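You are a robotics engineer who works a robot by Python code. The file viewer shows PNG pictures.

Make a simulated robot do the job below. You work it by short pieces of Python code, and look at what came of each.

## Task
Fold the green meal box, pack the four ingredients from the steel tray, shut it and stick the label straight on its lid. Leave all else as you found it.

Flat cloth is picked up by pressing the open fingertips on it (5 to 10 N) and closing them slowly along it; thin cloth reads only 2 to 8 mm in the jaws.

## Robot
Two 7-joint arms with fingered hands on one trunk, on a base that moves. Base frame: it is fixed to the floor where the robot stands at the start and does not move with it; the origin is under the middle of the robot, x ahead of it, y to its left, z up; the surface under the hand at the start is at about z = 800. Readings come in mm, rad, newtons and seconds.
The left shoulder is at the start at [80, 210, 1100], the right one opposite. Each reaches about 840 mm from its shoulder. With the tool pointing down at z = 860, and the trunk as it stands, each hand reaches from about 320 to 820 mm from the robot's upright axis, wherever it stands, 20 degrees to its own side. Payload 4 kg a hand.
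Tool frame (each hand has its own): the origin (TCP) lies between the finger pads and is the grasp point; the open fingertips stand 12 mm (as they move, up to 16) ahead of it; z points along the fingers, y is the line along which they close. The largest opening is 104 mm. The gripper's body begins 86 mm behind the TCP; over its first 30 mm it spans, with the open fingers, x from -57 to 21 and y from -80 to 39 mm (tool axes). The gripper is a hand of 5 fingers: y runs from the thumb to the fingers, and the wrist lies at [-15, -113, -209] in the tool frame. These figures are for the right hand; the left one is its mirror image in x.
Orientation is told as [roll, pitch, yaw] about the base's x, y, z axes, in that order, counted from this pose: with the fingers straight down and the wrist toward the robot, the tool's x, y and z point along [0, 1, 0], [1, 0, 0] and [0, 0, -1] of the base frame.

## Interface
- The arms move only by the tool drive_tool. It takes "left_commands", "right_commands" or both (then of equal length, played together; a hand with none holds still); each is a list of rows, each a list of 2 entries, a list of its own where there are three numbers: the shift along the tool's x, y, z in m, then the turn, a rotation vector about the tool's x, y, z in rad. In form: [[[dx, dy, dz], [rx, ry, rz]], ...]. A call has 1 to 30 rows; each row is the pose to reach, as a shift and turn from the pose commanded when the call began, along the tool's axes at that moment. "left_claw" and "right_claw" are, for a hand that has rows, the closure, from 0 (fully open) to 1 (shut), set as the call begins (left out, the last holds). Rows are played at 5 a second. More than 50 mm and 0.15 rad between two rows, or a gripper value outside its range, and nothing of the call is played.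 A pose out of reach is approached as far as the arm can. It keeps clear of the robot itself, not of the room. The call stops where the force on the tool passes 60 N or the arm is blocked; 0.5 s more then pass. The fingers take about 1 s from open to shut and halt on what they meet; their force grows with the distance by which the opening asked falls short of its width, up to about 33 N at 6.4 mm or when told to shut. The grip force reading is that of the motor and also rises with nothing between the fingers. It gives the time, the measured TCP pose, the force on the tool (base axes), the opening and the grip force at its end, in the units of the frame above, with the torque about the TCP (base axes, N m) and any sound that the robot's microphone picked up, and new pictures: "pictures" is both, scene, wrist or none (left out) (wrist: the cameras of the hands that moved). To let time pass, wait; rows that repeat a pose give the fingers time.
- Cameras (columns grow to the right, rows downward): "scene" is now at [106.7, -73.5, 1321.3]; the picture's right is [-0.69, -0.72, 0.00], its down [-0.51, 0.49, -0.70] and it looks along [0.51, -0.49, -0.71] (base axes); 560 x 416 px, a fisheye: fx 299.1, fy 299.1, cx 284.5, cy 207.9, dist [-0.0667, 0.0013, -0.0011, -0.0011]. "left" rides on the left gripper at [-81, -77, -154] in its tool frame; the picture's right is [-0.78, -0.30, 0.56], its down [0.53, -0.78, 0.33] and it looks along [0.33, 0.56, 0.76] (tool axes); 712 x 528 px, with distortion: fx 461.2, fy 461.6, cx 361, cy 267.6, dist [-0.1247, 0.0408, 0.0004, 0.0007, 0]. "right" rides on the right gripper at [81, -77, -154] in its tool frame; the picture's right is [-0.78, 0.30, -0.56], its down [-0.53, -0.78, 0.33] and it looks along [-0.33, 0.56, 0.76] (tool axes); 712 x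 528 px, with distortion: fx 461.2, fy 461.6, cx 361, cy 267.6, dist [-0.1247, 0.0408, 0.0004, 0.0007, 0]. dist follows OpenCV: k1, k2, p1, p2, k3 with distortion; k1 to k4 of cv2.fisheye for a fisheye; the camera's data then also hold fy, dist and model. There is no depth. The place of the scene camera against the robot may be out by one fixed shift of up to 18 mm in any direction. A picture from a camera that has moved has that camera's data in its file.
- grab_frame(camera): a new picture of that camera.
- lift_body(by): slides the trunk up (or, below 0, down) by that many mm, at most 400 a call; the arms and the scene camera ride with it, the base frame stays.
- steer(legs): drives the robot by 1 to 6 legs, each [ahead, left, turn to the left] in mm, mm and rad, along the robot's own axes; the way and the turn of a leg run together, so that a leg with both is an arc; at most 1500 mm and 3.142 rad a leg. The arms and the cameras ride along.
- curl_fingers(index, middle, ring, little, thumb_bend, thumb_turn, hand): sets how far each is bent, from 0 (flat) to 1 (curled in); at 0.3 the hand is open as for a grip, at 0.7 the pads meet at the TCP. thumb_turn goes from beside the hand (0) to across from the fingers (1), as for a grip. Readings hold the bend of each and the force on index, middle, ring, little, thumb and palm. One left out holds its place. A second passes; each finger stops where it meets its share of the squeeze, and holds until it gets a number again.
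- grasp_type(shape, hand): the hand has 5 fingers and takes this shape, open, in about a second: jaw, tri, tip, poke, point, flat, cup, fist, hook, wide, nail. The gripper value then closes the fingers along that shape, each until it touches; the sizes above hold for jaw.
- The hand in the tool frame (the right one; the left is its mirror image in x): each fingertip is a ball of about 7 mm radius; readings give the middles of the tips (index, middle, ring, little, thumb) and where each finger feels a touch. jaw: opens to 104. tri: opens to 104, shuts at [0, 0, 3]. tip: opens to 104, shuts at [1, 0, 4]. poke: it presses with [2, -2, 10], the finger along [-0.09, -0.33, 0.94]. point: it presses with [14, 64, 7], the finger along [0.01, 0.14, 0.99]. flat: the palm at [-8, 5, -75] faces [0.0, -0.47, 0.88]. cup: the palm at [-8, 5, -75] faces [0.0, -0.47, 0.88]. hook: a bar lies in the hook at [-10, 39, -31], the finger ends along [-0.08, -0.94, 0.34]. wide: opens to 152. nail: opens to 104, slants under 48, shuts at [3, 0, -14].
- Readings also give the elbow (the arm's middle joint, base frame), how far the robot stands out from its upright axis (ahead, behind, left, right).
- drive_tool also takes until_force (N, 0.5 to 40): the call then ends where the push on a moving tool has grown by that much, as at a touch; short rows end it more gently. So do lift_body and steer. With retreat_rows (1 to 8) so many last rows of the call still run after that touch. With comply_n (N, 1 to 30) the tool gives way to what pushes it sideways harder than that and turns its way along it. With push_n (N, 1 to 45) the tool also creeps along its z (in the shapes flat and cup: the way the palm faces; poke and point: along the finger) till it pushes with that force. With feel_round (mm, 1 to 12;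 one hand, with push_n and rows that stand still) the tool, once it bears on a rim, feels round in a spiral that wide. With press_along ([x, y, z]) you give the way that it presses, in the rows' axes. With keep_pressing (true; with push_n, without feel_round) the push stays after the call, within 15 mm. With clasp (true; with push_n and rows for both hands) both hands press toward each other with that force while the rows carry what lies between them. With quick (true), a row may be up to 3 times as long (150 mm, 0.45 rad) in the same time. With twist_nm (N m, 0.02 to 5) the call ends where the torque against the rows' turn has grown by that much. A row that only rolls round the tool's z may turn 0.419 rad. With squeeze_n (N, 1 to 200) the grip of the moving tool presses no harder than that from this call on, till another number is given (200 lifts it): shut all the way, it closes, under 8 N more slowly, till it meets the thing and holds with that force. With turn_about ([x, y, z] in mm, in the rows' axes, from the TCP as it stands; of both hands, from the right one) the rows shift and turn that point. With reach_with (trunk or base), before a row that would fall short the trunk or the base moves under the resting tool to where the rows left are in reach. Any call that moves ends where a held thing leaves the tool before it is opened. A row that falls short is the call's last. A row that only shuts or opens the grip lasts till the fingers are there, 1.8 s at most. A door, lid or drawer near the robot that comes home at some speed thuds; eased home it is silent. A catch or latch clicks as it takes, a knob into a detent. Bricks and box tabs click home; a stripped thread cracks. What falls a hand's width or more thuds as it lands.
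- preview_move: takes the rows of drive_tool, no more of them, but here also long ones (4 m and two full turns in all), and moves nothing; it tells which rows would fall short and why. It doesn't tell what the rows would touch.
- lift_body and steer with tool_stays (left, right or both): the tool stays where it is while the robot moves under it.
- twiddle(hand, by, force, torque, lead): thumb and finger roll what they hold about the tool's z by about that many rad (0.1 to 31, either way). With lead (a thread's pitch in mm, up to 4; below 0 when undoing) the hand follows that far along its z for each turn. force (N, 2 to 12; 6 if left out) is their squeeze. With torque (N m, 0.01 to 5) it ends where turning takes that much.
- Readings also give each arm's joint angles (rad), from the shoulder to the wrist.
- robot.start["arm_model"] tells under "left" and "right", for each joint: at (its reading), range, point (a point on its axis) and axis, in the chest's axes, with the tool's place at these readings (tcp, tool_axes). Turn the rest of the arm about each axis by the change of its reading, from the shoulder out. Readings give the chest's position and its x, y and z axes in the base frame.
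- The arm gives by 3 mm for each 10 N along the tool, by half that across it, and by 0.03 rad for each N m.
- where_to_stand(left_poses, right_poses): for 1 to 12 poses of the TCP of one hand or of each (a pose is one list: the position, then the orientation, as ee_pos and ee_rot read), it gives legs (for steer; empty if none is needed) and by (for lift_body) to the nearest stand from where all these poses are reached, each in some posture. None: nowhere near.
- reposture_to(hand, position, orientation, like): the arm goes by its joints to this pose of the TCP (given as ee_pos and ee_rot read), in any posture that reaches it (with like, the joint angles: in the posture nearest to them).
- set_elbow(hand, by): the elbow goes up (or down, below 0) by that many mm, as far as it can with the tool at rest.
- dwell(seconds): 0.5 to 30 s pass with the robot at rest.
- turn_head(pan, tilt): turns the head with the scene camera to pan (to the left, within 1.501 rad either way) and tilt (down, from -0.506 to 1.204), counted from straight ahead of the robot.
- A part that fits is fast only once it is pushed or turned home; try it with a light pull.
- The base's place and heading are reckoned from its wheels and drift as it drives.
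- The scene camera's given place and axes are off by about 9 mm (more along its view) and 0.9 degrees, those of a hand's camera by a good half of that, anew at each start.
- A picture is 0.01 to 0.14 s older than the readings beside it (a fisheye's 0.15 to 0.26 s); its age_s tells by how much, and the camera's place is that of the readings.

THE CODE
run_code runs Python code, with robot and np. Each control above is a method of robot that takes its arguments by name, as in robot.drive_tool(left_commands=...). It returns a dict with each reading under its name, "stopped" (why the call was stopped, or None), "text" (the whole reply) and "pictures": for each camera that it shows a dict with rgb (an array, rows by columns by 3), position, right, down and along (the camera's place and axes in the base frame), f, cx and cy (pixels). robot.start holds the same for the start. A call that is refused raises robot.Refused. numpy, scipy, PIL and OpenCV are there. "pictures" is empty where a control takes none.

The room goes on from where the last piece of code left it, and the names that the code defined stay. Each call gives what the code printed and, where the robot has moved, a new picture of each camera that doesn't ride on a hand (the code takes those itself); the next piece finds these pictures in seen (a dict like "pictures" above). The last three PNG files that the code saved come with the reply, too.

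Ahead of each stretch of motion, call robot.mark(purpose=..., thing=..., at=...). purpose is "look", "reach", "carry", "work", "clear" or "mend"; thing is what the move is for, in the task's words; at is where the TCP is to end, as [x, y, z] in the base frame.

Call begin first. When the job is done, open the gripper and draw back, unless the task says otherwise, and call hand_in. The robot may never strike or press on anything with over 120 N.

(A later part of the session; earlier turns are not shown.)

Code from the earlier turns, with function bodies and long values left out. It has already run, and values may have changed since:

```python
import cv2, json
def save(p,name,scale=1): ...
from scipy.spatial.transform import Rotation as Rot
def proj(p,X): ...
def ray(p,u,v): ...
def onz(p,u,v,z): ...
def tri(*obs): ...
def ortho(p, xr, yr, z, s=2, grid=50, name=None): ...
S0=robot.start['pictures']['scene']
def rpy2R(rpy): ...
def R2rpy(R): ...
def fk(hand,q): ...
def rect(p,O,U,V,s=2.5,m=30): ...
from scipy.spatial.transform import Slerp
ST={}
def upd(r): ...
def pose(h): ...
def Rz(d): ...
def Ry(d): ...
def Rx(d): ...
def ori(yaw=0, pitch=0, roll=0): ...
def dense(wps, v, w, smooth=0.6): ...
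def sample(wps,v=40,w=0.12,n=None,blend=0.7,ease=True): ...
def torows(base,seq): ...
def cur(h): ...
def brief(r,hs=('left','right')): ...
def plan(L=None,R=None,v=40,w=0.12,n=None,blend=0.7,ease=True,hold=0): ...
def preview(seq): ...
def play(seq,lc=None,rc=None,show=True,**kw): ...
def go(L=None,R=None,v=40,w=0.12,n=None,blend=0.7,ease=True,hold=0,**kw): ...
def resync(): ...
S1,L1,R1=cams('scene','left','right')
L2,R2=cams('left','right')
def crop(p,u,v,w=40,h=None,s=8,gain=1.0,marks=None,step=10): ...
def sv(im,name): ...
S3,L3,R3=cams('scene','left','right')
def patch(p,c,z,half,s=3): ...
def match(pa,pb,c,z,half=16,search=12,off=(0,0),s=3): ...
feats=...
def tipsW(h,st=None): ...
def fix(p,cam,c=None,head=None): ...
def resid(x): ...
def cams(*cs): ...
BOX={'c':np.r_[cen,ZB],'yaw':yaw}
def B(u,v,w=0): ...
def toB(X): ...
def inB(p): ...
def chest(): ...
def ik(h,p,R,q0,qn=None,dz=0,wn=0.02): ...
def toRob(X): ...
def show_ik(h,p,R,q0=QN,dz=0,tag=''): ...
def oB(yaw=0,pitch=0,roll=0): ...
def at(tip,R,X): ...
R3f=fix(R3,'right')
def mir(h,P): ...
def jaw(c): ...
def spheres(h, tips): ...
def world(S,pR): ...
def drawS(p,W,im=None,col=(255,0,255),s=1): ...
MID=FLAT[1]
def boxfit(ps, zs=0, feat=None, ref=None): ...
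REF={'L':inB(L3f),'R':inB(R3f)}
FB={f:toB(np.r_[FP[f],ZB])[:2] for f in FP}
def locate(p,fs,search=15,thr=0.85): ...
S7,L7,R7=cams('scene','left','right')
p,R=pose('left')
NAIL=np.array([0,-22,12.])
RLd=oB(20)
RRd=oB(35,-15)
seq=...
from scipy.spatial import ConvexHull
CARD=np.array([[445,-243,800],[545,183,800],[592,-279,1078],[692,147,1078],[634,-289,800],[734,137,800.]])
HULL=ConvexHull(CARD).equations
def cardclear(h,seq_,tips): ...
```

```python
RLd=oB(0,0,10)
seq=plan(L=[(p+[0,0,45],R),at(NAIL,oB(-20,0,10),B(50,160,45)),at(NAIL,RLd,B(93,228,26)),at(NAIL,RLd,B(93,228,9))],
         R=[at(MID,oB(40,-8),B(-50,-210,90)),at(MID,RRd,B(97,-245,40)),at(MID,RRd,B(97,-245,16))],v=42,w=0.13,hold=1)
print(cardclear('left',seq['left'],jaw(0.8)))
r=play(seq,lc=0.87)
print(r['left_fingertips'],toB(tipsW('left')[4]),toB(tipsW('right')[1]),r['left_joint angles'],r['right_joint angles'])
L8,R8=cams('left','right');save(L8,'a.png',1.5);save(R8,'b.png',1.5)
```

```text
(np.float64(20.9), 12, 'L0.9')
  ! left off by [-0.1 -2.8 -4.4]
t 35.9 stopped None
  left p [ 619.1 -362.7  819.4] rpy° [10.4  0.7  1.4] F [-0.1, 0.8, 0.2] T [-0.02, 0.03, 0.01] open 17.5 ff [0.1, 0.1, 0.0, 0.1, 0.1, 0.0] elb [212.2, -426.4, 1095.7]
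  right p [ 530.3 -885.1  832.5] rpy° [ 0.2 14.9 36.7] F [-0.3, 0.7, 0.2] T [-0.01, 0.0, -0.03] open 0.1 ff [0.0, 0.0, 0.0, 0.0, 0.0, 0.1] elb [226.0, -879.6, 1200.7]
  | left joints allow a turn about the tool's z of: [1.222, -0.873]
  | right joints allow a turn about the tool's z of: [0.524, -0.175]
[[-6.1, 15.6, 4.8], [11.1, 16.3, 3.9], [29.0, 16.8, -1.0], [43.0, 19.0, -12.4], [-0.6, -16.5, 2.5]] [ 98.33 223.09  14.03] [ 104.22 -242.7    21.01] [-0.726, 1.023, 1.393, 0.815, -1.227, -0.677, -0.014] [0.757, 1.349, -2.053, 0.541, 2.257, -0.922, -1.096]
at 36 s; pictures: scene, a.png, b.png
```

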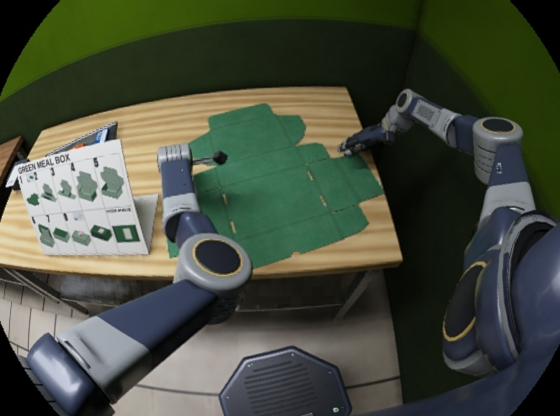

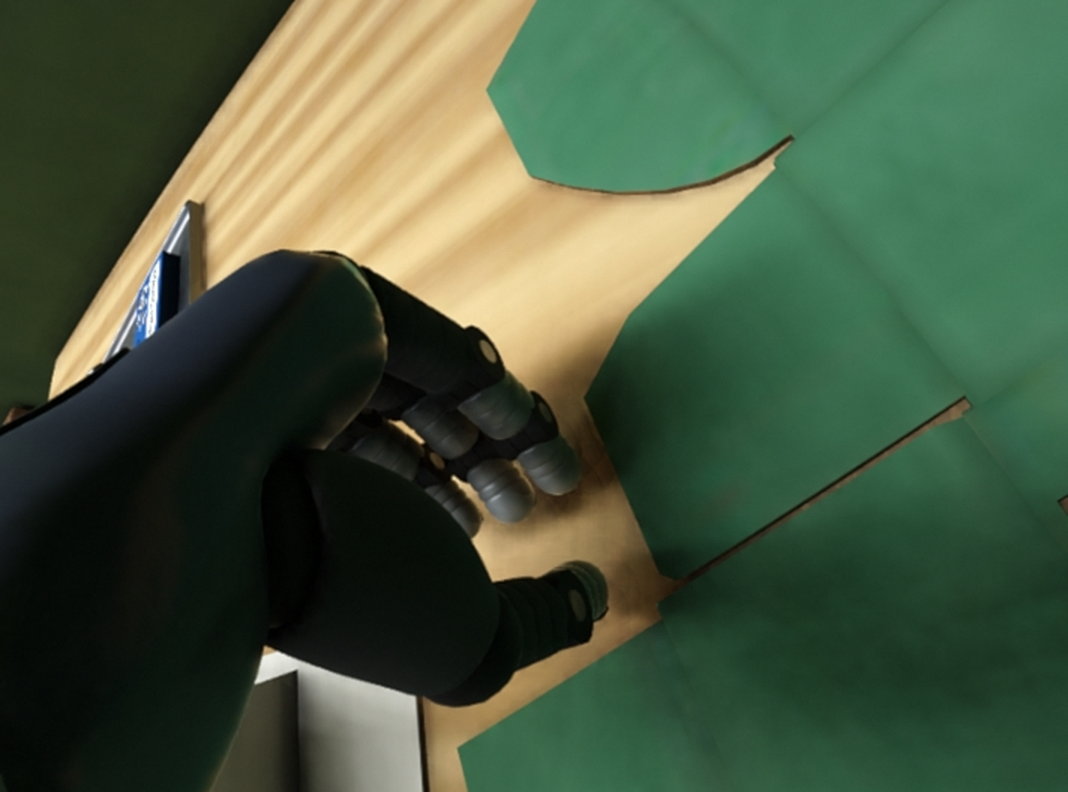

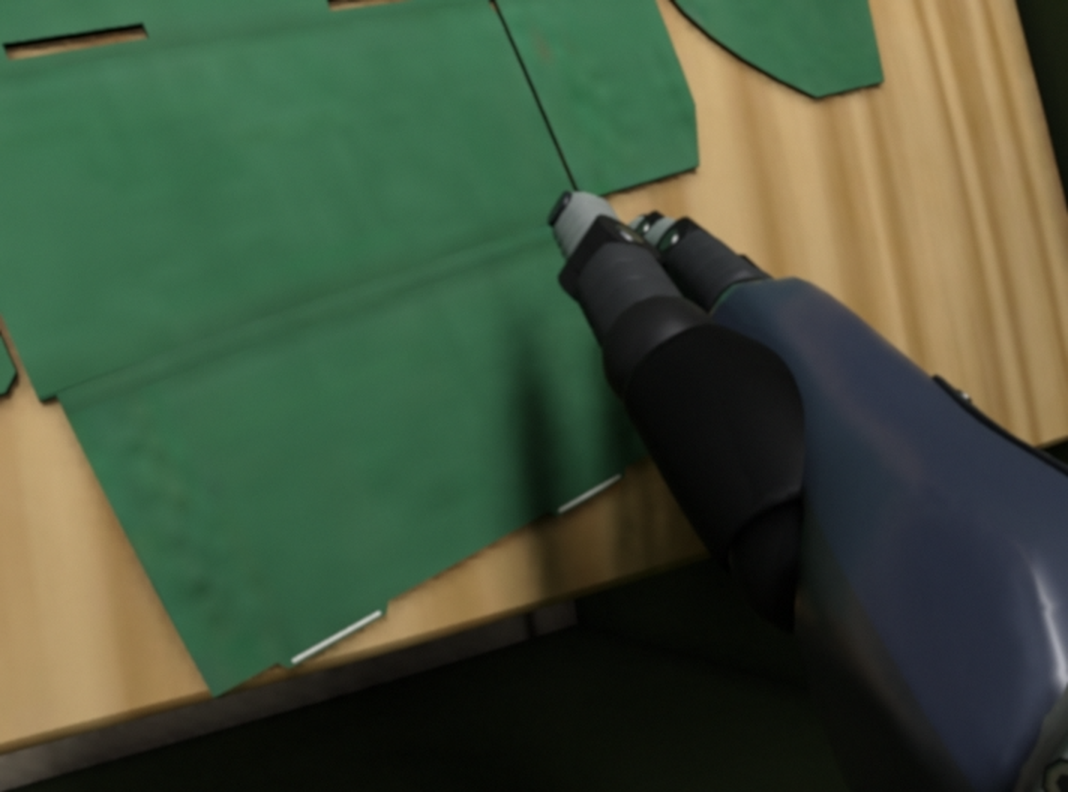

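```python
FLAT=np.array(ST['right_fingertips']);print(FLAT);MID=FLAT[1].copy()
robot.mark(purpose="reach", thing="rear edges of the box's side walls", at=B(112,228,10).tolist())
NAIL=np.array([0,-20,12.])
r=go(L=[at(NAIL,RLd,B(90,230,-2.5))],R=[at(MID,RRd,B(95,-245,3))],n=3,hold=1)
print(toB(tipsW('left')),toB(tipsW('right')))
```

```text
[[ 12.5  96.2 -24. ]
 [ -9.7 106.2 -19.5]
 [-33.   96.2 -24.6]
 [-54.9  76.  -37.2]
 [ 40.   55.6 -46.7]]
  ! left off by [ 0.7 -3.9  0.4]
t 37.0 stopped None
  left p [ 614.8 -362.   812.7] rpy° [10.3  0.1  1.4] F [1.5, 0.6, 6.5] T [-0.03, -0.14, -0.01] open 19.0 ff [6.8, 0.0, 0.1, 0.0, 0.0, 0.0] elb [211.6, -426.9, 1093.0]
  right p [ 521.5 -888.   815.6] rpy° [ 0.1 14.9 36.7] F [-0.4, 0.9, -0.3] T [-0.04, -0.01, 0.01] open 0.1 ff [0.0, 0.0, 0.0, 0.0, 0.0, 0.0] elb [221.5, -878.4, 1193.4]
  | left_touch: [[-8.7, 17.2, 11.6], -, -, -, -]
  | left joints allow a turn about the tool's z of: [1.222, -0.873]
  | right joints allow a turn about the tool's z of: [0.524, -0.175]
Traceback (most recent call last):
  File "code29", line 6, in <module>
    print(toB(tipsW('left')),toB(tipsW('right')))
          ~~~^^^^^^^^^^^^^^^
  File "code14", line 48, in toB
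    def toB(X): return Rz(BOX['yaw']).T@(np.asarray(X)-BOX['c'])
                       ~~~~~~~~~~~~~~~~^^~~~~~~~~~~~~~~~~~~~~~~~
ValueError: matmul: Input operand 1 has a mismatch in its core dimension 0, with gufunc signature (n?,k),(k,m?)->(n?,m?) (size 5 is different from 3)
at 37 s; pictures: scene
```

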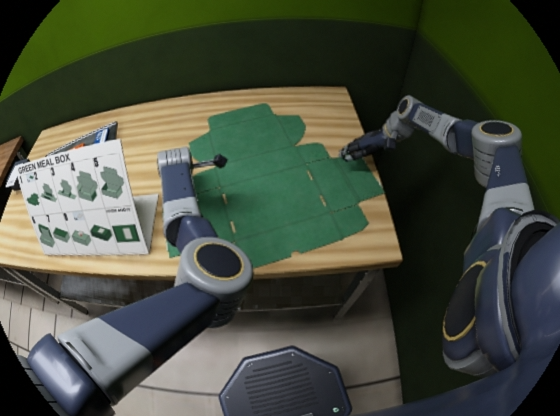

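```python
def toB(X): return (np.asarray(X,float)-BOX['c'])@Rz(BOX['yaw'])
print(toB(tipsW('left')),toB(tipsW('right')),sep='\n')
p,R=cur('right')
r=go(R=[(p-[0,0,5],R)],n=2,ease=False,until_force=2)
print(toB(tipsW('right')))
```

```text
[[127.44 218.48   5.23]
 [126.95 235.49   7.82]
 [127.57 252.22  15.84]
 [129.86 263.94  29.56]
 [ 92.68 224.4    6.85]]
[[  75.57 -231.9    11.07]
 [  95.26 -245.2     4.13]
 [ 101.79 -269.09   11.61]
 [ 101.01 -296.38   28.96]
 [  32.45 -228.55   43.48]]
  ! right off by [2.2 0.7 3.8]
t 38.1 stopped stopped in row 2 (right hand): the force on the tool changed by as much as was asked; the commanded pose now lies on the row's line, as far along as the tool got
  right p [ 523.4 -887.1  813.5] rpy° [ 0.1 14.6 36.7] F [0.2, -0.1, 0.9] T [0.07, -0.09, -0.02] open 0.1 ff [0.1, 0.8, 0.1, 0.0, 0.0, 0.1] elb [225.4, -879.6, 1189.7]
  | left_touch: [[-9.2, 17.6, 11.7], -, -, -, -]
  | right_touch: [-, [-10.9, 107.8, -14.4], -, -, -]
  | right joints allow a turn about the tool's z of: [0.524, -0.175]
  | stopped in row 2 (right hand): the force on the tool changed by as much as was asked; the commanded pose now lies on the row's line, as far along as the tool got
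[[  77.57 -231.13    9.47]
 [  97.52 -245.24    2.74]
 [ 103.75 -268.34   10.01]
 [ 102.88 -295.68   27.27]
 [  34.32 -227.82   41.7 ]]
at 38 s; pictures: scene
```

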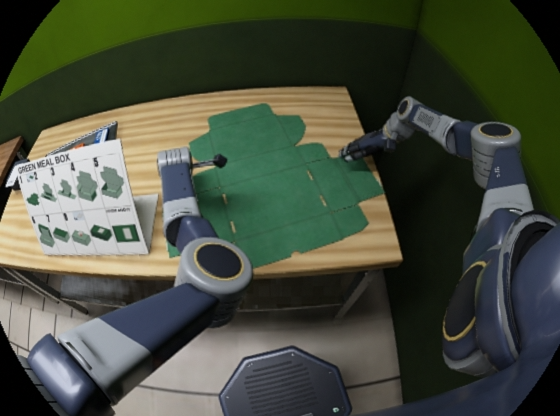

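```python
robot.mark(purpose="work", thing="green meal box blank, slid to the table's edge", at=B(19,228,10).tolist())
def dB(u,v,w=0): return Rz(BOX['yaw'])@np.array([u,v,w],float)
pl,Rl=cur('left');pr,Rr=cur('right')
r=go(L=[(pl+dB(-36,0,0),Rl)],R=[(pr+dB(-40,0,-1),Rr)],n=4)
print(toB(tipsW('left')[4]),toB(tipsW('right')[1]))
S9,L9,R9=cams('scene','left','right');save(L9,'a.png');save(R9,'b.png')
BOX1=dict(BOX);BOX['c']=B(-30,0)
for p in(S9,L9,R9): locate(p,list(FB),search=20,thr=0.9)
```

```text
t 39.4 stopped None
  left p [ 579.6 -361.   814. ] rpy° [10.4  0.1  1.4] F [0.2, -0.2, 1.3] T [0.01, 0.0, 0.01] open 19.7 ff [0.1, 0.1, 0.0, 0.1, 0.7, 0.0] elb [174.9, -443.1, 1077.4]
  right p [ 482.4 -889.1  813.7] rpy° [-0.1 14.7 36.6] F [-0.4, -0.3, 2.3] T [0.14, -0.18, -0.03] open 0.1 ff [0.0, 2.2, 0.0, 0.0, 0.0, 0.1] elb [185.9, -907.9, 1205.9]
  | left_touch: [-, -, -, -, [-3.9, -22.1, 10.3]]
  | right_touch: [-, [-11.0, 107.4, -14.2], -, -, -]
  | left joints allow a turn about the tool's z of: [1.571, -1.047]
  | right joints allow a turn about the tool's z of: [0.349, -0.524]
[ 58.43 226.05   8.06] [  57.92 -245.09    3.13]
17 shift [1.83 0.52] turn -0.35 res 12.5
4 shift [1.68 0.36] turn 0.54 res 3.0
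4 shift [ 0.03 -1.06] turn -0.34 res 0.5
at 39 s; pictures: scene, a.png, b.png
```

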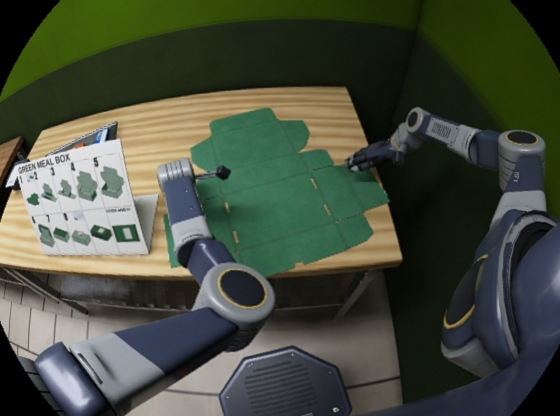

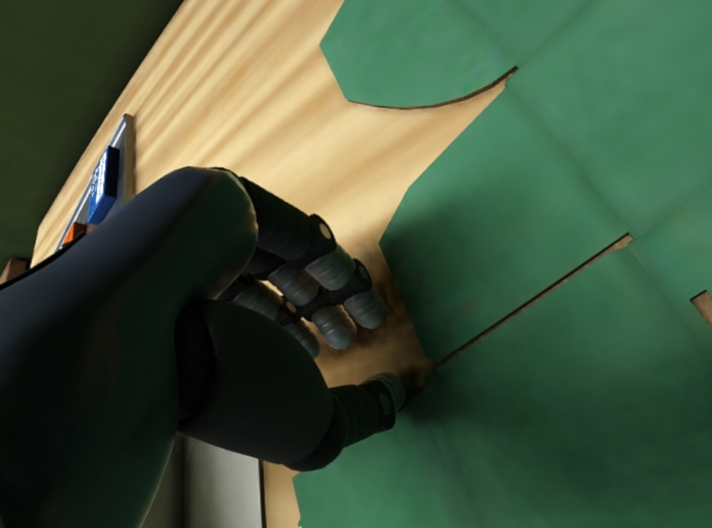

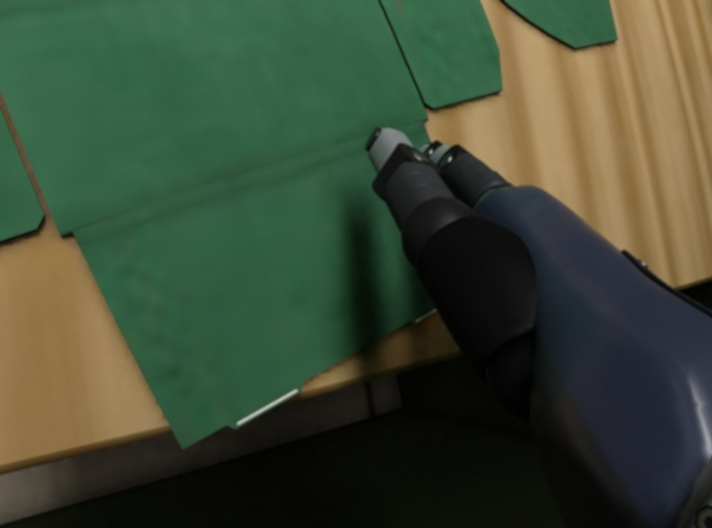

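```python
pl,Rl=cur('left');pr,Rr=cur('right')
r=go(L=[(pl+dB(-56,0,-1.2),Rl)],R=[(pr+dB(-55,0,0),Rr)],n=5)
BOX['c']=B(-55,0)
S9,L9,R9=cams('scene','left','right');save(L9,'a.png');save(R9,'b.png')
def locate(p,fs,search=15,thr=0.85):
    A=[];Bq=[]
    for f in fs:
        ref=REF['L'] if feats[f][2] is L3 else REF['R']
        uv=proj(inB(p),np.r_[FB[f],0]);H_,W_=p['rgb'].shape[:2]
        if not(12<uv[0]<W_-12 and 12<uv[1]<H_-12): continue
        c,sc=match(ref,inB(p),FB[f],0,half=24 if f[0]=='s' else 16,search=search)
        if sc>thr: A.append(FB[f]);Bq.append(c)
    A=np.array(A);Bq=np.array(Bq)
    if len(A)<2: print('few',A,Bq);return None
    while True:
        a=A-A.mean(0);b=Bq-Bq.mean(0);th=np.degrees(np.arctan2((a[:,0]*b[:,1]-a[:,1]*b[:,0]).sum(),(a*b).sum()))
        t=Bq.mean(0)-Rz(th)[:2,:2]@A.mean(0);res=np.linalg.norm(Bq-A@Rz(th)[:2,:2].T-t,axis=1)
        if res.max()>3 and len(A)>3: k=res.argmax();A=np.delete(A,k,0);Bq=np.delete(Bq,k,0)
        else: break
    print(len(A),'shift',t,'turn %.2f'%th,'res %.1f'%res.max());return t,th
for p in(S9,L9,R9): locate(p,list(FB),search=12,thr=0.9)
ortho(inB(S9),(-260,440),(-380,380),0,s=1.4,name='c.png');
```

```text
! left off by [ 0.4 -3.1  1.9]
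t 40.9 stopped None
  left p [ 522.5 -363.9  813. ] rpy° [10.3 -0.2  1.4] F [0.9, -0.2, 4.1] T [-0.04, -0.11, 0.01] open 19.2 ff [3.8, 0.0, 0.0, 0.0, 0.4, 0.0] elb [117.9, -454.9, 1066.1]
  right p [ 426.1 -890.9  812.2] rpy° [ 0.  14.4 36.6] F [1.3, 1.0, 2.9] T [0.17, -0.26, -0.05] open 0.1 ff [0.0, 2.8, 0.0, 0.1, 0.0, 0.0] elb [141.0, -933.9, 1223.6]
  | left_touch: [[-10.3, 17.9, 12.6], -, -, -, -]
  | right_touch: [-, [-9.8, 108.3, -14.8], -, -, -]
  | left joints allow a turn about the tool's z of: [2.094, -1.571]
  | right joints allow a turn about the tool's z of: [0.349, -0.873]
15 shift [-0.14  1.03] turn -0.15 res 2.2
3 shift [-0.04  2.44] turn 0.43 res 1.9
4 shift [-2.57 -0.23] turn -0.18 res 0.7
at 41 s; pictures: scene, a.png, b.png, c.png
```

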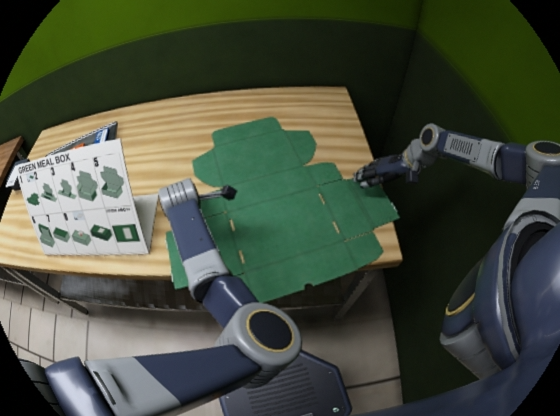

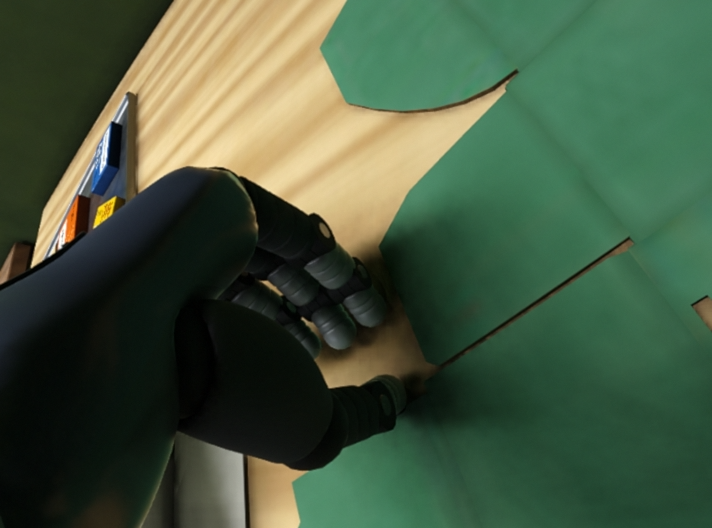

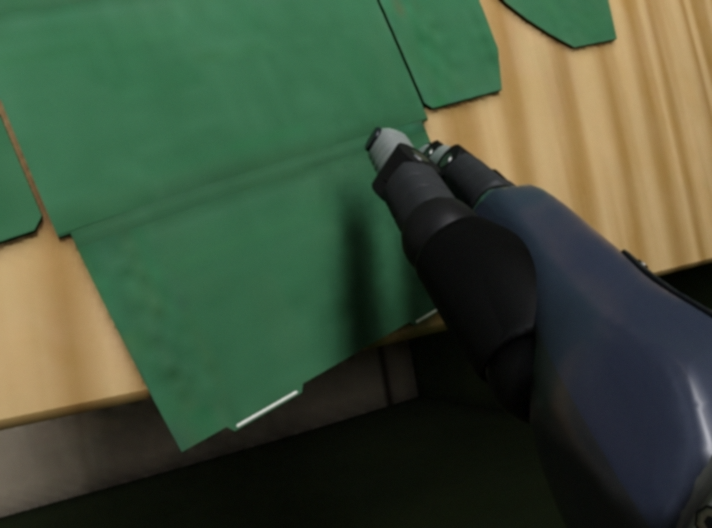

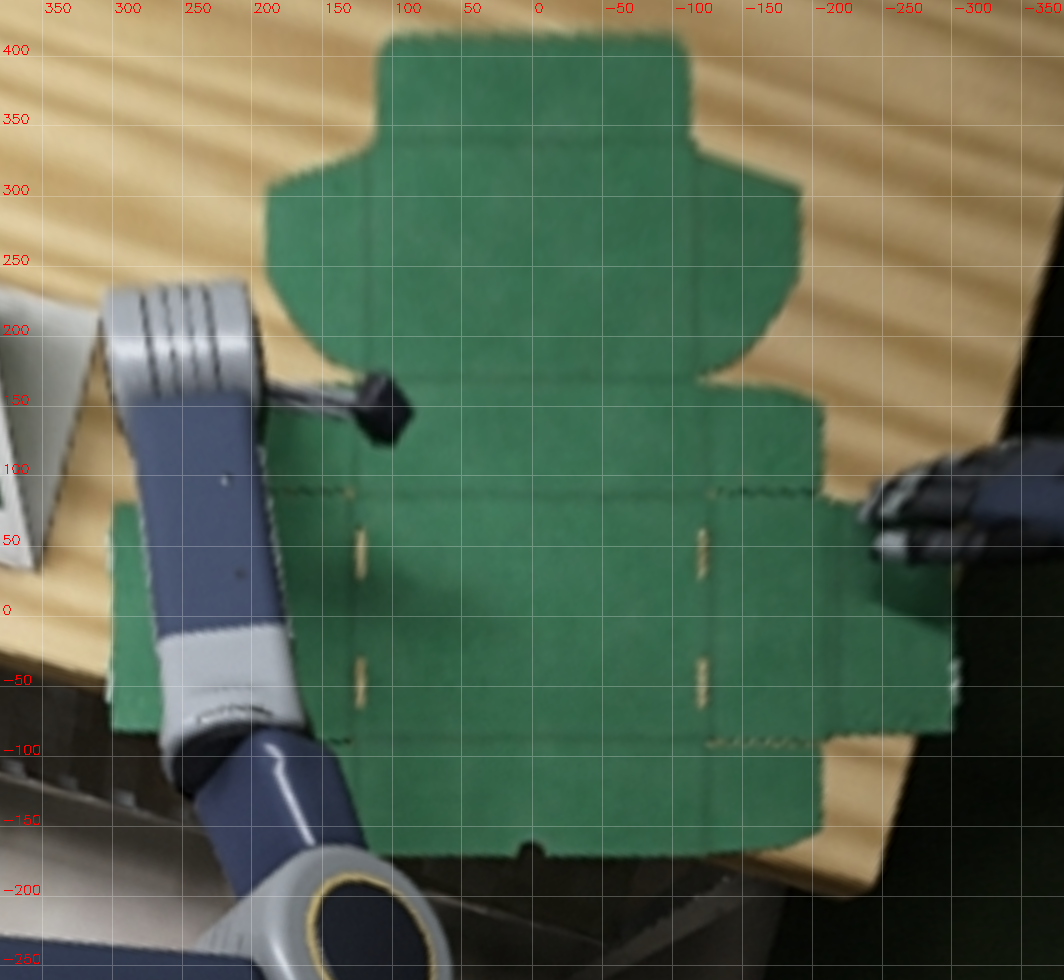

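```python
BOX['c']=B(-1,1);BOX['yaw']-=0.1
def jpath(h,qa,qb,tips):
    c,A=chest();out=[]
    for t in np.linspace(0,1,9):
        pp,RR,pts,_=fk(h,qa+(qb-qa)*t);pR=(A@pp+c,A@RR);out.append(pR)
        print(toB(pR[0]).round(0),'elb',toRob(A@pts[3]+c).round(0),'card',cardclear(h,[pR],tips)[0])
q0=np.array(ST['left_joint angles']);print(q0)
qa,*_=ik('left',B(70,170,75),oB(-10),q0)
qb=show_ik('left',B(0,30,70),oB(-70));jpath('left',qa,qb,jaw(.8))
# panels of the box from its crease angles
def panels(a):
    g=lambda k:a.get(k,0.)
    P={};M=lambda R,o:(R,np.array(o,float))
    def child(par,o,axis,ang): return (par[0]@Rot.from_rotvec(np.radians(ang)*np.array(axis,float)).as_matrix(),par[1]+par[0]@np.array(o,float))
    base=(np.eye(3),np.array([0,0,-1.5]))
    P['base']=(base,[(-86.5,-128),(86.5,-128),(86.5,128),(-86.5,128)])
    fr=child(base,(-86.5,0,0),(0,1,0),g('F'));P['F']=(fr,[(0,-125),(0,125),(-83,125),(-83,-125)])
    bk=child(base,(86.5,0,0),(0,-1,0),g('K'));P['K']=(bk,[(0,-125),(0,125),(83,125),(83,-125)])
    ld=child(bk,(83,0,0),(0,-1,0),g('lid'));P['lid']=(ld,[(0,-117),(0,117),(168.5,117),(168.5,-117)])
    P['tuck']=(child(ld,(168.5,0,0),(0,-1,0),g('tuck')),[(0,-112),(0,112),(58,112),(72,106),(77,93),(77,-93),(72,-106),(58,-112)])
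    for s,n in((1,'L'),(-1,'R')):
        P['eF'+n]=(child(fr,(0,125*s,0),(s,0,0),g('eF'+n)),[(-3.5,0),(-3.5,79*s),(-7,82*s),(-64.5,82*s),(-76.5,57*s),(-80,0)])
        P['eK'+n]=(child(bk,(0,125*s,0),(s,0,0),g('eK'+n)),[(3.5,0),(3.5,79*s),(7,82*s),(64.5,82*s),(76.5,57*s),(80,0)])
        P['d'+n]=(child(ld,(0,117*s,0),(s,0,0),g('d'+n)),[(1,0),(6,17*s),(20,36*s),(45,56*s),(73,73*s),(136,73*s),(161,0)])
        o=child(base,(0,128*s,0),(s,0,0),g('o'+n));P['o'+n]=(o,[(-88,0),(88,0),(88,84*s),(-88,84*s)])
        t=child(o,(0,84*s,0),(s,0,0),g('t'+n));P['t'+n]=(t,[(-83,0),(83,0),(83,7*s),(-83,7*s)])
        P['i'+n]=(child(t,(0,7*s,0),(s,0,0),g('i'+n)),[(-83,0),(83,0),(81,79.5*s),(-81,79.5*s)])
    return P
def pdist(pan,Wb):
    (R,o),poly=pan;poly=np.array(poly,float);Q=(Wb[:,:3]-o)@R
    a=poly;b=np.roll(poly,-1,0);e=b-a;d=Q[:,None,:2]-a
    t=np.clip((d*e).sum(-1)/(e*e).sum(-1),0,1);dd=np.linalg.norm(d-t[...,None]*e,axis=-1).min(1)
    cr=e[:,0]*d[...,1]-e[:,1]*d[...,0];ins=(cr>=0).all(1)|(cr<=0).all(1)
    return np.hypot(np.where(ins,0,dd),Q[:,2])-1.5-Wb[:,3]
def handB(h,pR,tips):
    S,lab=spheres(h,tips);W=world(S,pR);return np.c_[toB(W[:,:3]),W[:,3]],lab
def clearance(h,pR,tips,a,lim=12):
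    Wb,lab=handB(h,pR,tips);out={}
    for k,pan in panels(a).items():
        d=pdist(pan,Wb);i=d.argmin()
        if d[i]<lim: out[k]=(round(float(d[i]),1),lab[i])
    return out
def tableclear(h,pR,tips):
    Wb,lab=handB(h,pR,tips);W=world(spheres(h,tips)[0],pR)[:,:3]
    e=np.c_[-( (W[:,0]-318.5)*0.9725-(W[:,1]+545)*0.233), -((W[:,0]-430)*0.233+(W[:,1]+888)*0.9725),W[:,2]-799.5]
    d=np.where((e>0).any(1),np.linalg.norm(np.maximum(e,0),axis=1),e.max(1))-Wb[:,3];i=d.argmin();return round(float(d[i]),1),lab[i]
print(B(-121,0),B(-55,252),B(-83,-275),B(50,-310))
def push(h,pR,tips,a,k,mem):
    Wb,lab=handB(h,pR,tips);hit=None
    for _ in range(400):
        P=panels(a);ds=[(pdist(P[m],Wb),m) for m in mem];d,m=min(ds,key=lambda t:t[0].min())
        if d.min()>=0:break
        hit=(m,lab[d.argmin()]);a[k]+=0.5
    return hit
def simulate(h,seq_,tips,a,k,mem,sub=8,verbose=True):
    a=dict(a);a.setdefault(k,0.)
    for i in range(1,len(seq_)):
        sl=Slerp([0,1],Rot.from_matrix([seq_[i-1][1],seq_[i][1]]));hit=None
        for t in np.linspace(0,1,sub+1)[1:]:
            pR=(seq_[i-1][0]*(1-t)+seq_[i][0]*t,sl(t).as_matrix());hit=push(h,pR,tips,a,k,mem) or hit
        if verbose: print(i,k,a[k],hit,'table',tableclear(h,pR,tips),{m:v for m,v in clearance(h,pR,tips,a,8).items() if m not in mem})
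    return a
def drawbox(p,a,s=2,col=(255,0,255),gain=1.0,only=None,im=None):
    im=np.clip(cv2.resize(p['rgb'],None,fx=s,fy=s,interpolation=cv2.INTER_CUBIC).astype(float)*gain,0,255).astype(np.uint8) if im is None else im
    pb=inB(p)
    for k,((R,o),poly) in panels(a).items():
        if only and k not in only: continue
        X=o+np.c_[np.array(poly,float),np.zeros(len(poly))]@R.T
        for A_,B_ in zip(X,np.roll(X,-1,0)):
            uv=proj(pb,np.linspace(A_,B_,12))
            if (uv>-3e3).all() and (uv<3e3).all(): cv2.polylines(im,[((uv+0.5)*s*16-8).astype(np.int32)],False,col,1,cv2.LINE_AA,4)
    return im
Rf=oB(35,0,-8)
def arcF(th,r=66,off=9): 
    t=np.radians(th);return (-86.5-r*np.cos(t)-off*np.sin(t),-1.5+r*np.sin(t)-off*np.cos(t))
wps=[at(MID,Rf,B(-200,15,-22)),at(MID,Rf,B(-156,15,-22))]+[at(MID,Rf,B(arcF(t)[0],15-t*0.25,arcF(t)[1])) for t in(0,20,40,60,80,95,110)]
simulate('right',wps,FLAT,{},'F',['F','eFL','eFR']);
```

```text
[-1.12  0.88  1.56  1.27 -0.96 -0.72 -0.19]
 left err 0.0 0.0 q [ 0.16  0.81 -1.2   1.33  0.87 -1.03 -0.22] elb [ 285.  260. 1041.] wr [ 439.    5. 1082.]
[ 70. 170.  75.] elb [ 136.  -27. 1076.] card 101.2
[148. 143. 181.] elb [ 174.   -7. 1067.] card 98.4
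[187. 111. 276.] elb [ 209.   21. 1058.] card 109.5
[192.  71. 339.] elb [ 239.   54. 1051.] card 122.7
[176.  28. 359.] elb [ 263.   93. 1046.] card 141.3
[147.  -7. 331.] elb [ 280.  134. 1042.] card 153.1
[109. -23. 264.] elb [ 289.  177. 1041.] card 167.6
[ 62. -12. 171.] elb [ 291.  220. 1040.] card 171.2
[-0. 30. 70.] elb [ 285.  260. 1041.] card 160.9
[ 304.05 -594.2   803.  ] [ 362.9  -340.43  803.  ] [ 349.82 -868.02  803.  ] [ 483.76 -899.24  803.  ]
1 F 12.5 ('F', 'L0.8') table (20.7, 'L1.0') {}
2 F 21.0 ('F', 'L0.8') table (19.2, 'R1.0') {}
3 F 36.5 ('F', 'L1.0') table (27.2, 'R1.0') {}
4 F 52.5 ('F', 'L1.0') table (38.1, 'M1.0') {}
5 F 67.0 ('F', 'L1.0') table (48.3, 'M1.0') {}
6 F 84.5 ('F', 'R1.0') table (58.4, 'M1.0') {}
7 F 98.0 ('F', 'R1.0') table (61.5, 'M1.0') {}
8 F 111.0 ('F', 'R1.0') table (60.1, 'M1.0') {}
at 41 s; pictures: none, as the robot has not moved
```

```python
Rf=oB(30,0,15)
wpsF=[at(MID,Rf,B(-200,10,-20)),at(MID,Rf,B(-158,10,-18))]+[at(MID,Rf,B(arcF(t)[0],10-t*0.3,arcF(t)[1])) for t in(0,20,40,60,80,95,107)]
simulate('right',wpsF,FLAT,{},'F',['F','eFL','eFR']);
for yw in (-30,-50,-70): print(yw,clearance('left',(B(10,30,12),oB(yw)),jaw(.82),{'F':120},40))
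pl,Rl=cur('left');pr,Rr=cur('right')
seq=plan(L=[(pl+dB(8,0,25),Rl),(B(40,90,50),oB(-35)),(B(10,30,32),oB(-50)),(B(10,30,19),oB(-50))],
         R=[(pr+dB(4,0,30),Rr),at(MID,oB(35,-5,10),B(-170,-70,50)),at(MID,Rf,B(-203,-5,25)),wpsF[0]],v=42,w=0.13,hold=1)
print(len(seq['left']),[tableclear('right',s,FLAT)[0] for s in seq['right']],[clearance('right',s,FLAT,{}) for s in seq['right']]);preview(seq)
preview({'right':seq['right'][::2]+wpsF})
```

```text
1 F 2.5 ('F', 'L0.8') table (21.1, 'L1.0') {}
2 F 9.5 ('F', 'L0.6') table (15.8, 'L1.0') {}
3 F 24.0 ('F', 'L0.8') table (20.8, 'R1.0') {}
4 F 42.0 ('F', 'L1.0') table (31.8, 'R1.0') {}
5 F 62.0 ('F', 'R1.0') table (46.6, 'R1.0') {}
6 F 82.5 ('F', 'R1.0') table (57.3, 'R1.0') {}
7 F 97.5 ('F', 'R1.0') table (60.4, 'R1.0') {}
8 F 110.0 ('F', 'R1.0') table (59.6, 'R1.0') {}
-30 {'base': (1.0, 'M1.0'), 'F': (-5.5, 'T0.3'), 'K': (32.9, 'R0.7')}
-50 {'base': (1.0, 'M1.0'), 'F': (2.2, 'T0.3'), 'K': (33.1, 'R0.8')}
-70 {'base': (1.0, 'M1.0'), 'F': (14.1, 'T0.3'), 'K': (32.1, 'L1.0')}
14 [16.3, 29.9, 32.2, 34.6, 37.0, 39.3, 41.6, 44.0, 47.6, 52.7, 61.1, 61.7, 61.6, 61.6] [{}, {}, {}, {}, {}, {}, {}, {}, {}, {}, {}, {}, {}, {}]
every row is in reach
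left fingertips at the last pose, as now bent (base frame): [[441.0, -578.0, 818.0], [453.0, -566.0, 818.0], [467.0, -556.0, 822.0], [479.0, -548.0, 834.0], [423.0, -548.0, 819.0]]
right fingertips at the last pose, as now bent (base frame): [[203.0, -576.0, 792.0], [223.0, -588.0, 782.0], [227.0, -613.0, 780.0], [222.0, -645.0, 787.0], [158.0, -579.0, 822.0]]
every row is in reach
right fingertips at the last pose, as now bent (base frame): [[329.0, -604.0, 876.0], [349.0, -616.0, 866.0], [352.0, -641.0, 864.0], [347.0, -673.0, 871.0], [284.0, -607.0, 905.0]]
at 41 s; pictures: scene
```

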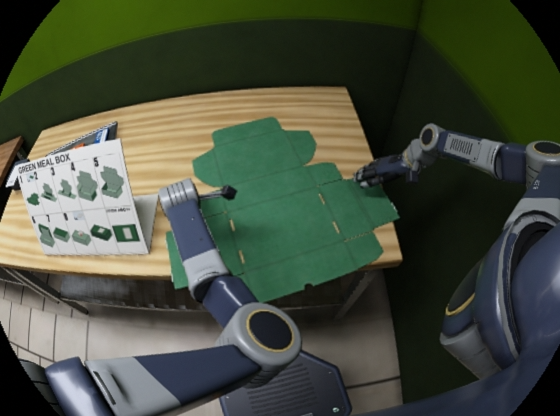

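```python
robot.mark(purpose="reach", thing="front wall of the green meal box", at=wpsF[0][0].tolist())
seq=plan(L=[(pl+dB(8,0,25),Rl),(B(40,90,50),oB(-42)),(B(10,30,32),oB(-60)),(B(10,30,19),oB(-60))],
         R=[(pr+dB(4,0,30),Rr),at(MID,oB(35,-5,10),B(-170,-70,50)),at(MID,Rf,B(-203,-5,25)),wpsF[0]],v=42,w=0.13,hold=1)
r=play(seq)
p,R=cur('left')
r=go(L=[(B(10,30,12),R)],n=2,ease=False,push_n=8,keep_pressing=True)
print(toB(pose('left')[0]),toB(tipsW('right')),r['right_joint angles'])
S10,L10,R10=cams('scene','left','right');save(L10,'a.png');sv(drawbox(R10,{},1.5),'b.png')
```

```text
t 47.6 stopped None
  left p [ 435.5 -561.2  821.7] rpy° [ -0.1   0.3 -58.5] F [-0.2, -0.1, -0.1] T [0.03, -0.02, -0.01] open 17.8 ff [0.0, 0.1, 0.0, 0.1, 0.0, 0.0] elb [86.3, -455.9, 1054.0]
  right p [ 125.5 -630.6  766.2] rpy° [14.8  0.5 31.8] F [-0.3, -0.1, -0.2] T [-0.01, -0.03, 0.0] open 0.1 ff [0.0, 0.0, 0.0, 0.0, 0.1, 0.1] elb [-50.2, -478.7, 1027.9]
  | left joints allow a turn about the tool's z of: [1.396, -0.175]
  | right joints allow a turn about the tool's z of: [0.524, 0.0]
t 48.6 stopped None
  left p [ 435.1 -561.1  814.4] rpy° [ -0.1   0.2 -58.7] F [-2.4, 0.9, 15.2] T [0.23, 0.24, 0.01] open 18.7 ff [1.6, 0.1, 0.1, 0.0, 13.6, 0.0] elb [91.9, -451.5, 1047.4]
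  | left_touch: [[-9.8, 17.4, 11.5], -, -, -, [-3.6, -23.0, 12.1]]
  | left joints allow a turn about the tool's z of: [1.222, -0.349]
[10.93 29.38 11.4 ] [[-221.55   20.8   -11.08]
 [-203.14    7.09  -22.08]
 [-199.42  -17.4   -22.11]
 [-204.59  -48.62  -15.4 ]
 [-266.96   18.46   18.13]] [1.138, -0.651, 0.012, 1.944, 0.599, -1.646, -1.709]
at 49 s; pictures: scene, a.png, b.png
```

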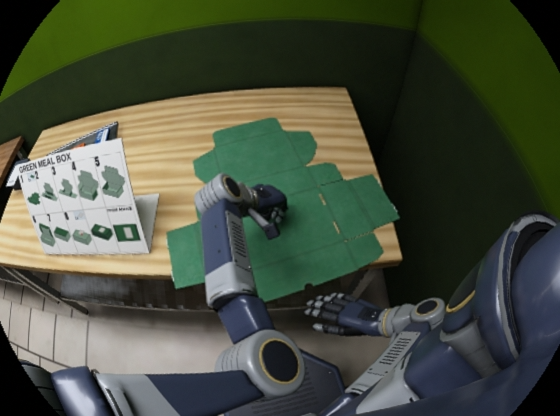

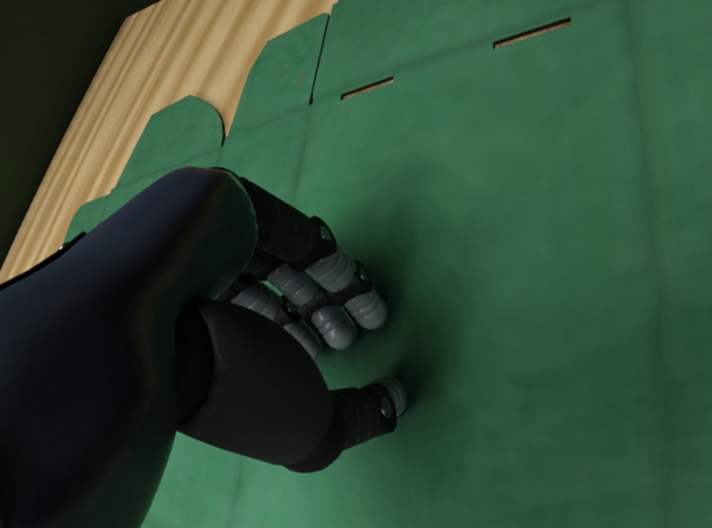

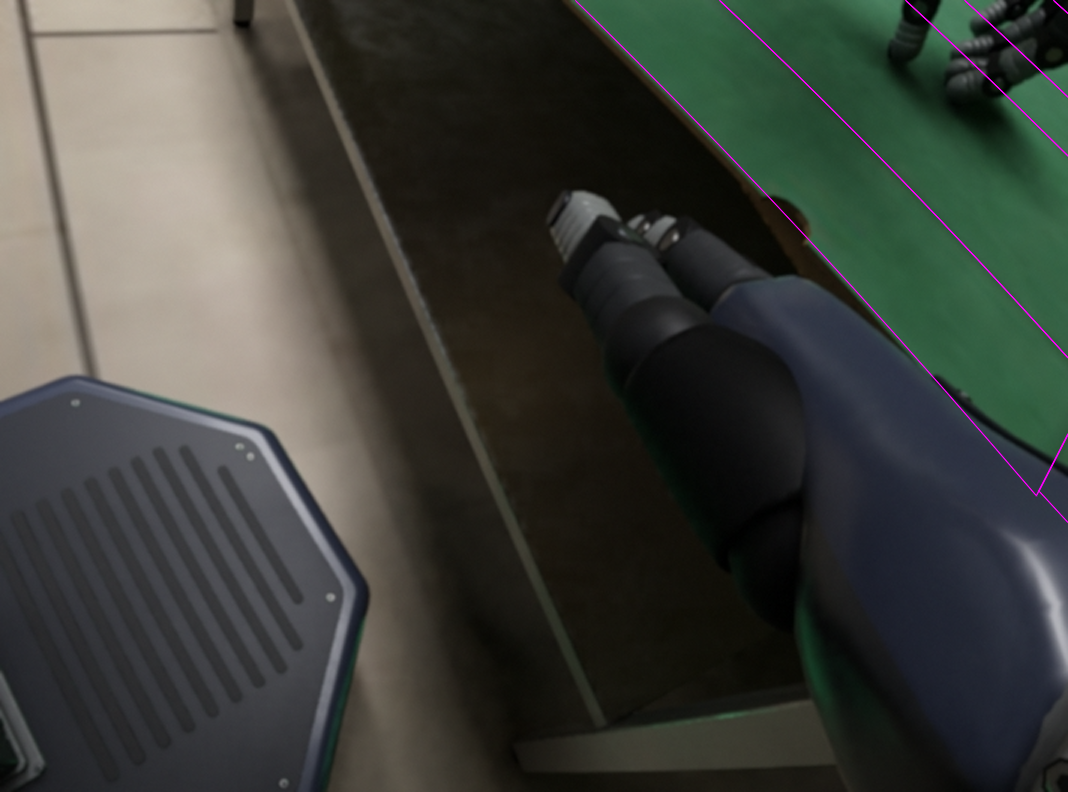

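```python
seq=plan(R=wpsF[1:],v=20,blend=0.5,hold=1);print(len(seq['right']));preview(seq)
```

```text
11
every row is in reach
right fingertips at the last pose, as now bent (base frame): [[329.0, -604.0, 876.0], [348.0, -617.0, 865.0], [352.0, -641.0, 864.0], [347.0, -673.0, 871.0], [284.0, -607.0, 905.0]]
at 49 s; pictures: scene
```

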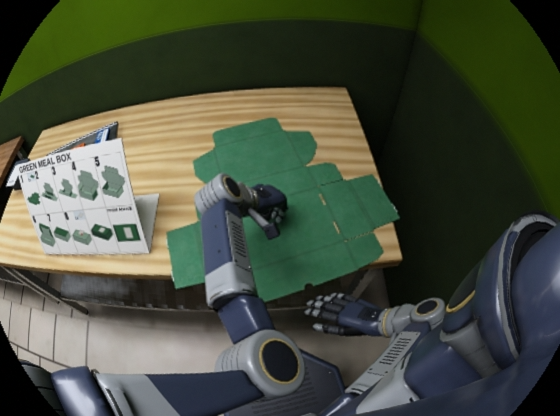

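```python
robot.mark(purpose="work", thing="front wall of the green meal box", at=wpsF[-1][0].tolist())
r=play(seq);print(r['left_force'],r['left_elbow'])
FLn=np.array(ST['right_fingertips']);print(toB(tipsW('right')))
a=simulate('right',[pose('right')]*2,FLn,{'F':90},'F',['F'],sub=1)
S11,L11,R11=cams('scene','left','right');sv(drawbox(L11,a,1.5,gain=1.4),'a.png');sv(drawbox(R11,a,1.5),'b.png');sv(drawbox(S11,a,4)[400:1400,600:1800],'c.png')
```

```text
! right off by [-3.2 -1.8 -3. ]
t 51.3 stopped None
  right p [ 248.7 -660.2  847.9] rpy° [15.1  0.9 31.8] F [-3.1, -0.3, -2.2] T [-0.08, 0.24, -0.06] open 0.1 ff [0.0, 2.3, 1.2, 0.0, 0.0, 0.0] elb [-14.9, -570.2, 968.7]
  | left_touch: [-, -, -, -, [-2.9, -21.9, 12.9]]
  | right_touch: [-, [-14.2, 112.6, -17.7], [-38.0, 105.1, -24.8], -, -]
  | right joints allow a turn about the tool's z of: [0.698, -0.524]
[1.8, 0.4, 6.0] [91.1, -449.2, 1047.0]
[[ -97.64  -10.81   69.88]
 [ -79.26  -23.91   56.85]
 [ -74.09  -48.66   58.38]
 [ -83.23  -79.98   62.62]
 [-142.73  -13.15   99.55]]
1 F 110.0 ('F', 'R1.0') table (53.4, 'M1.0') {}
at 51 s; pictures: scene, a.png, b.png, c.png
```

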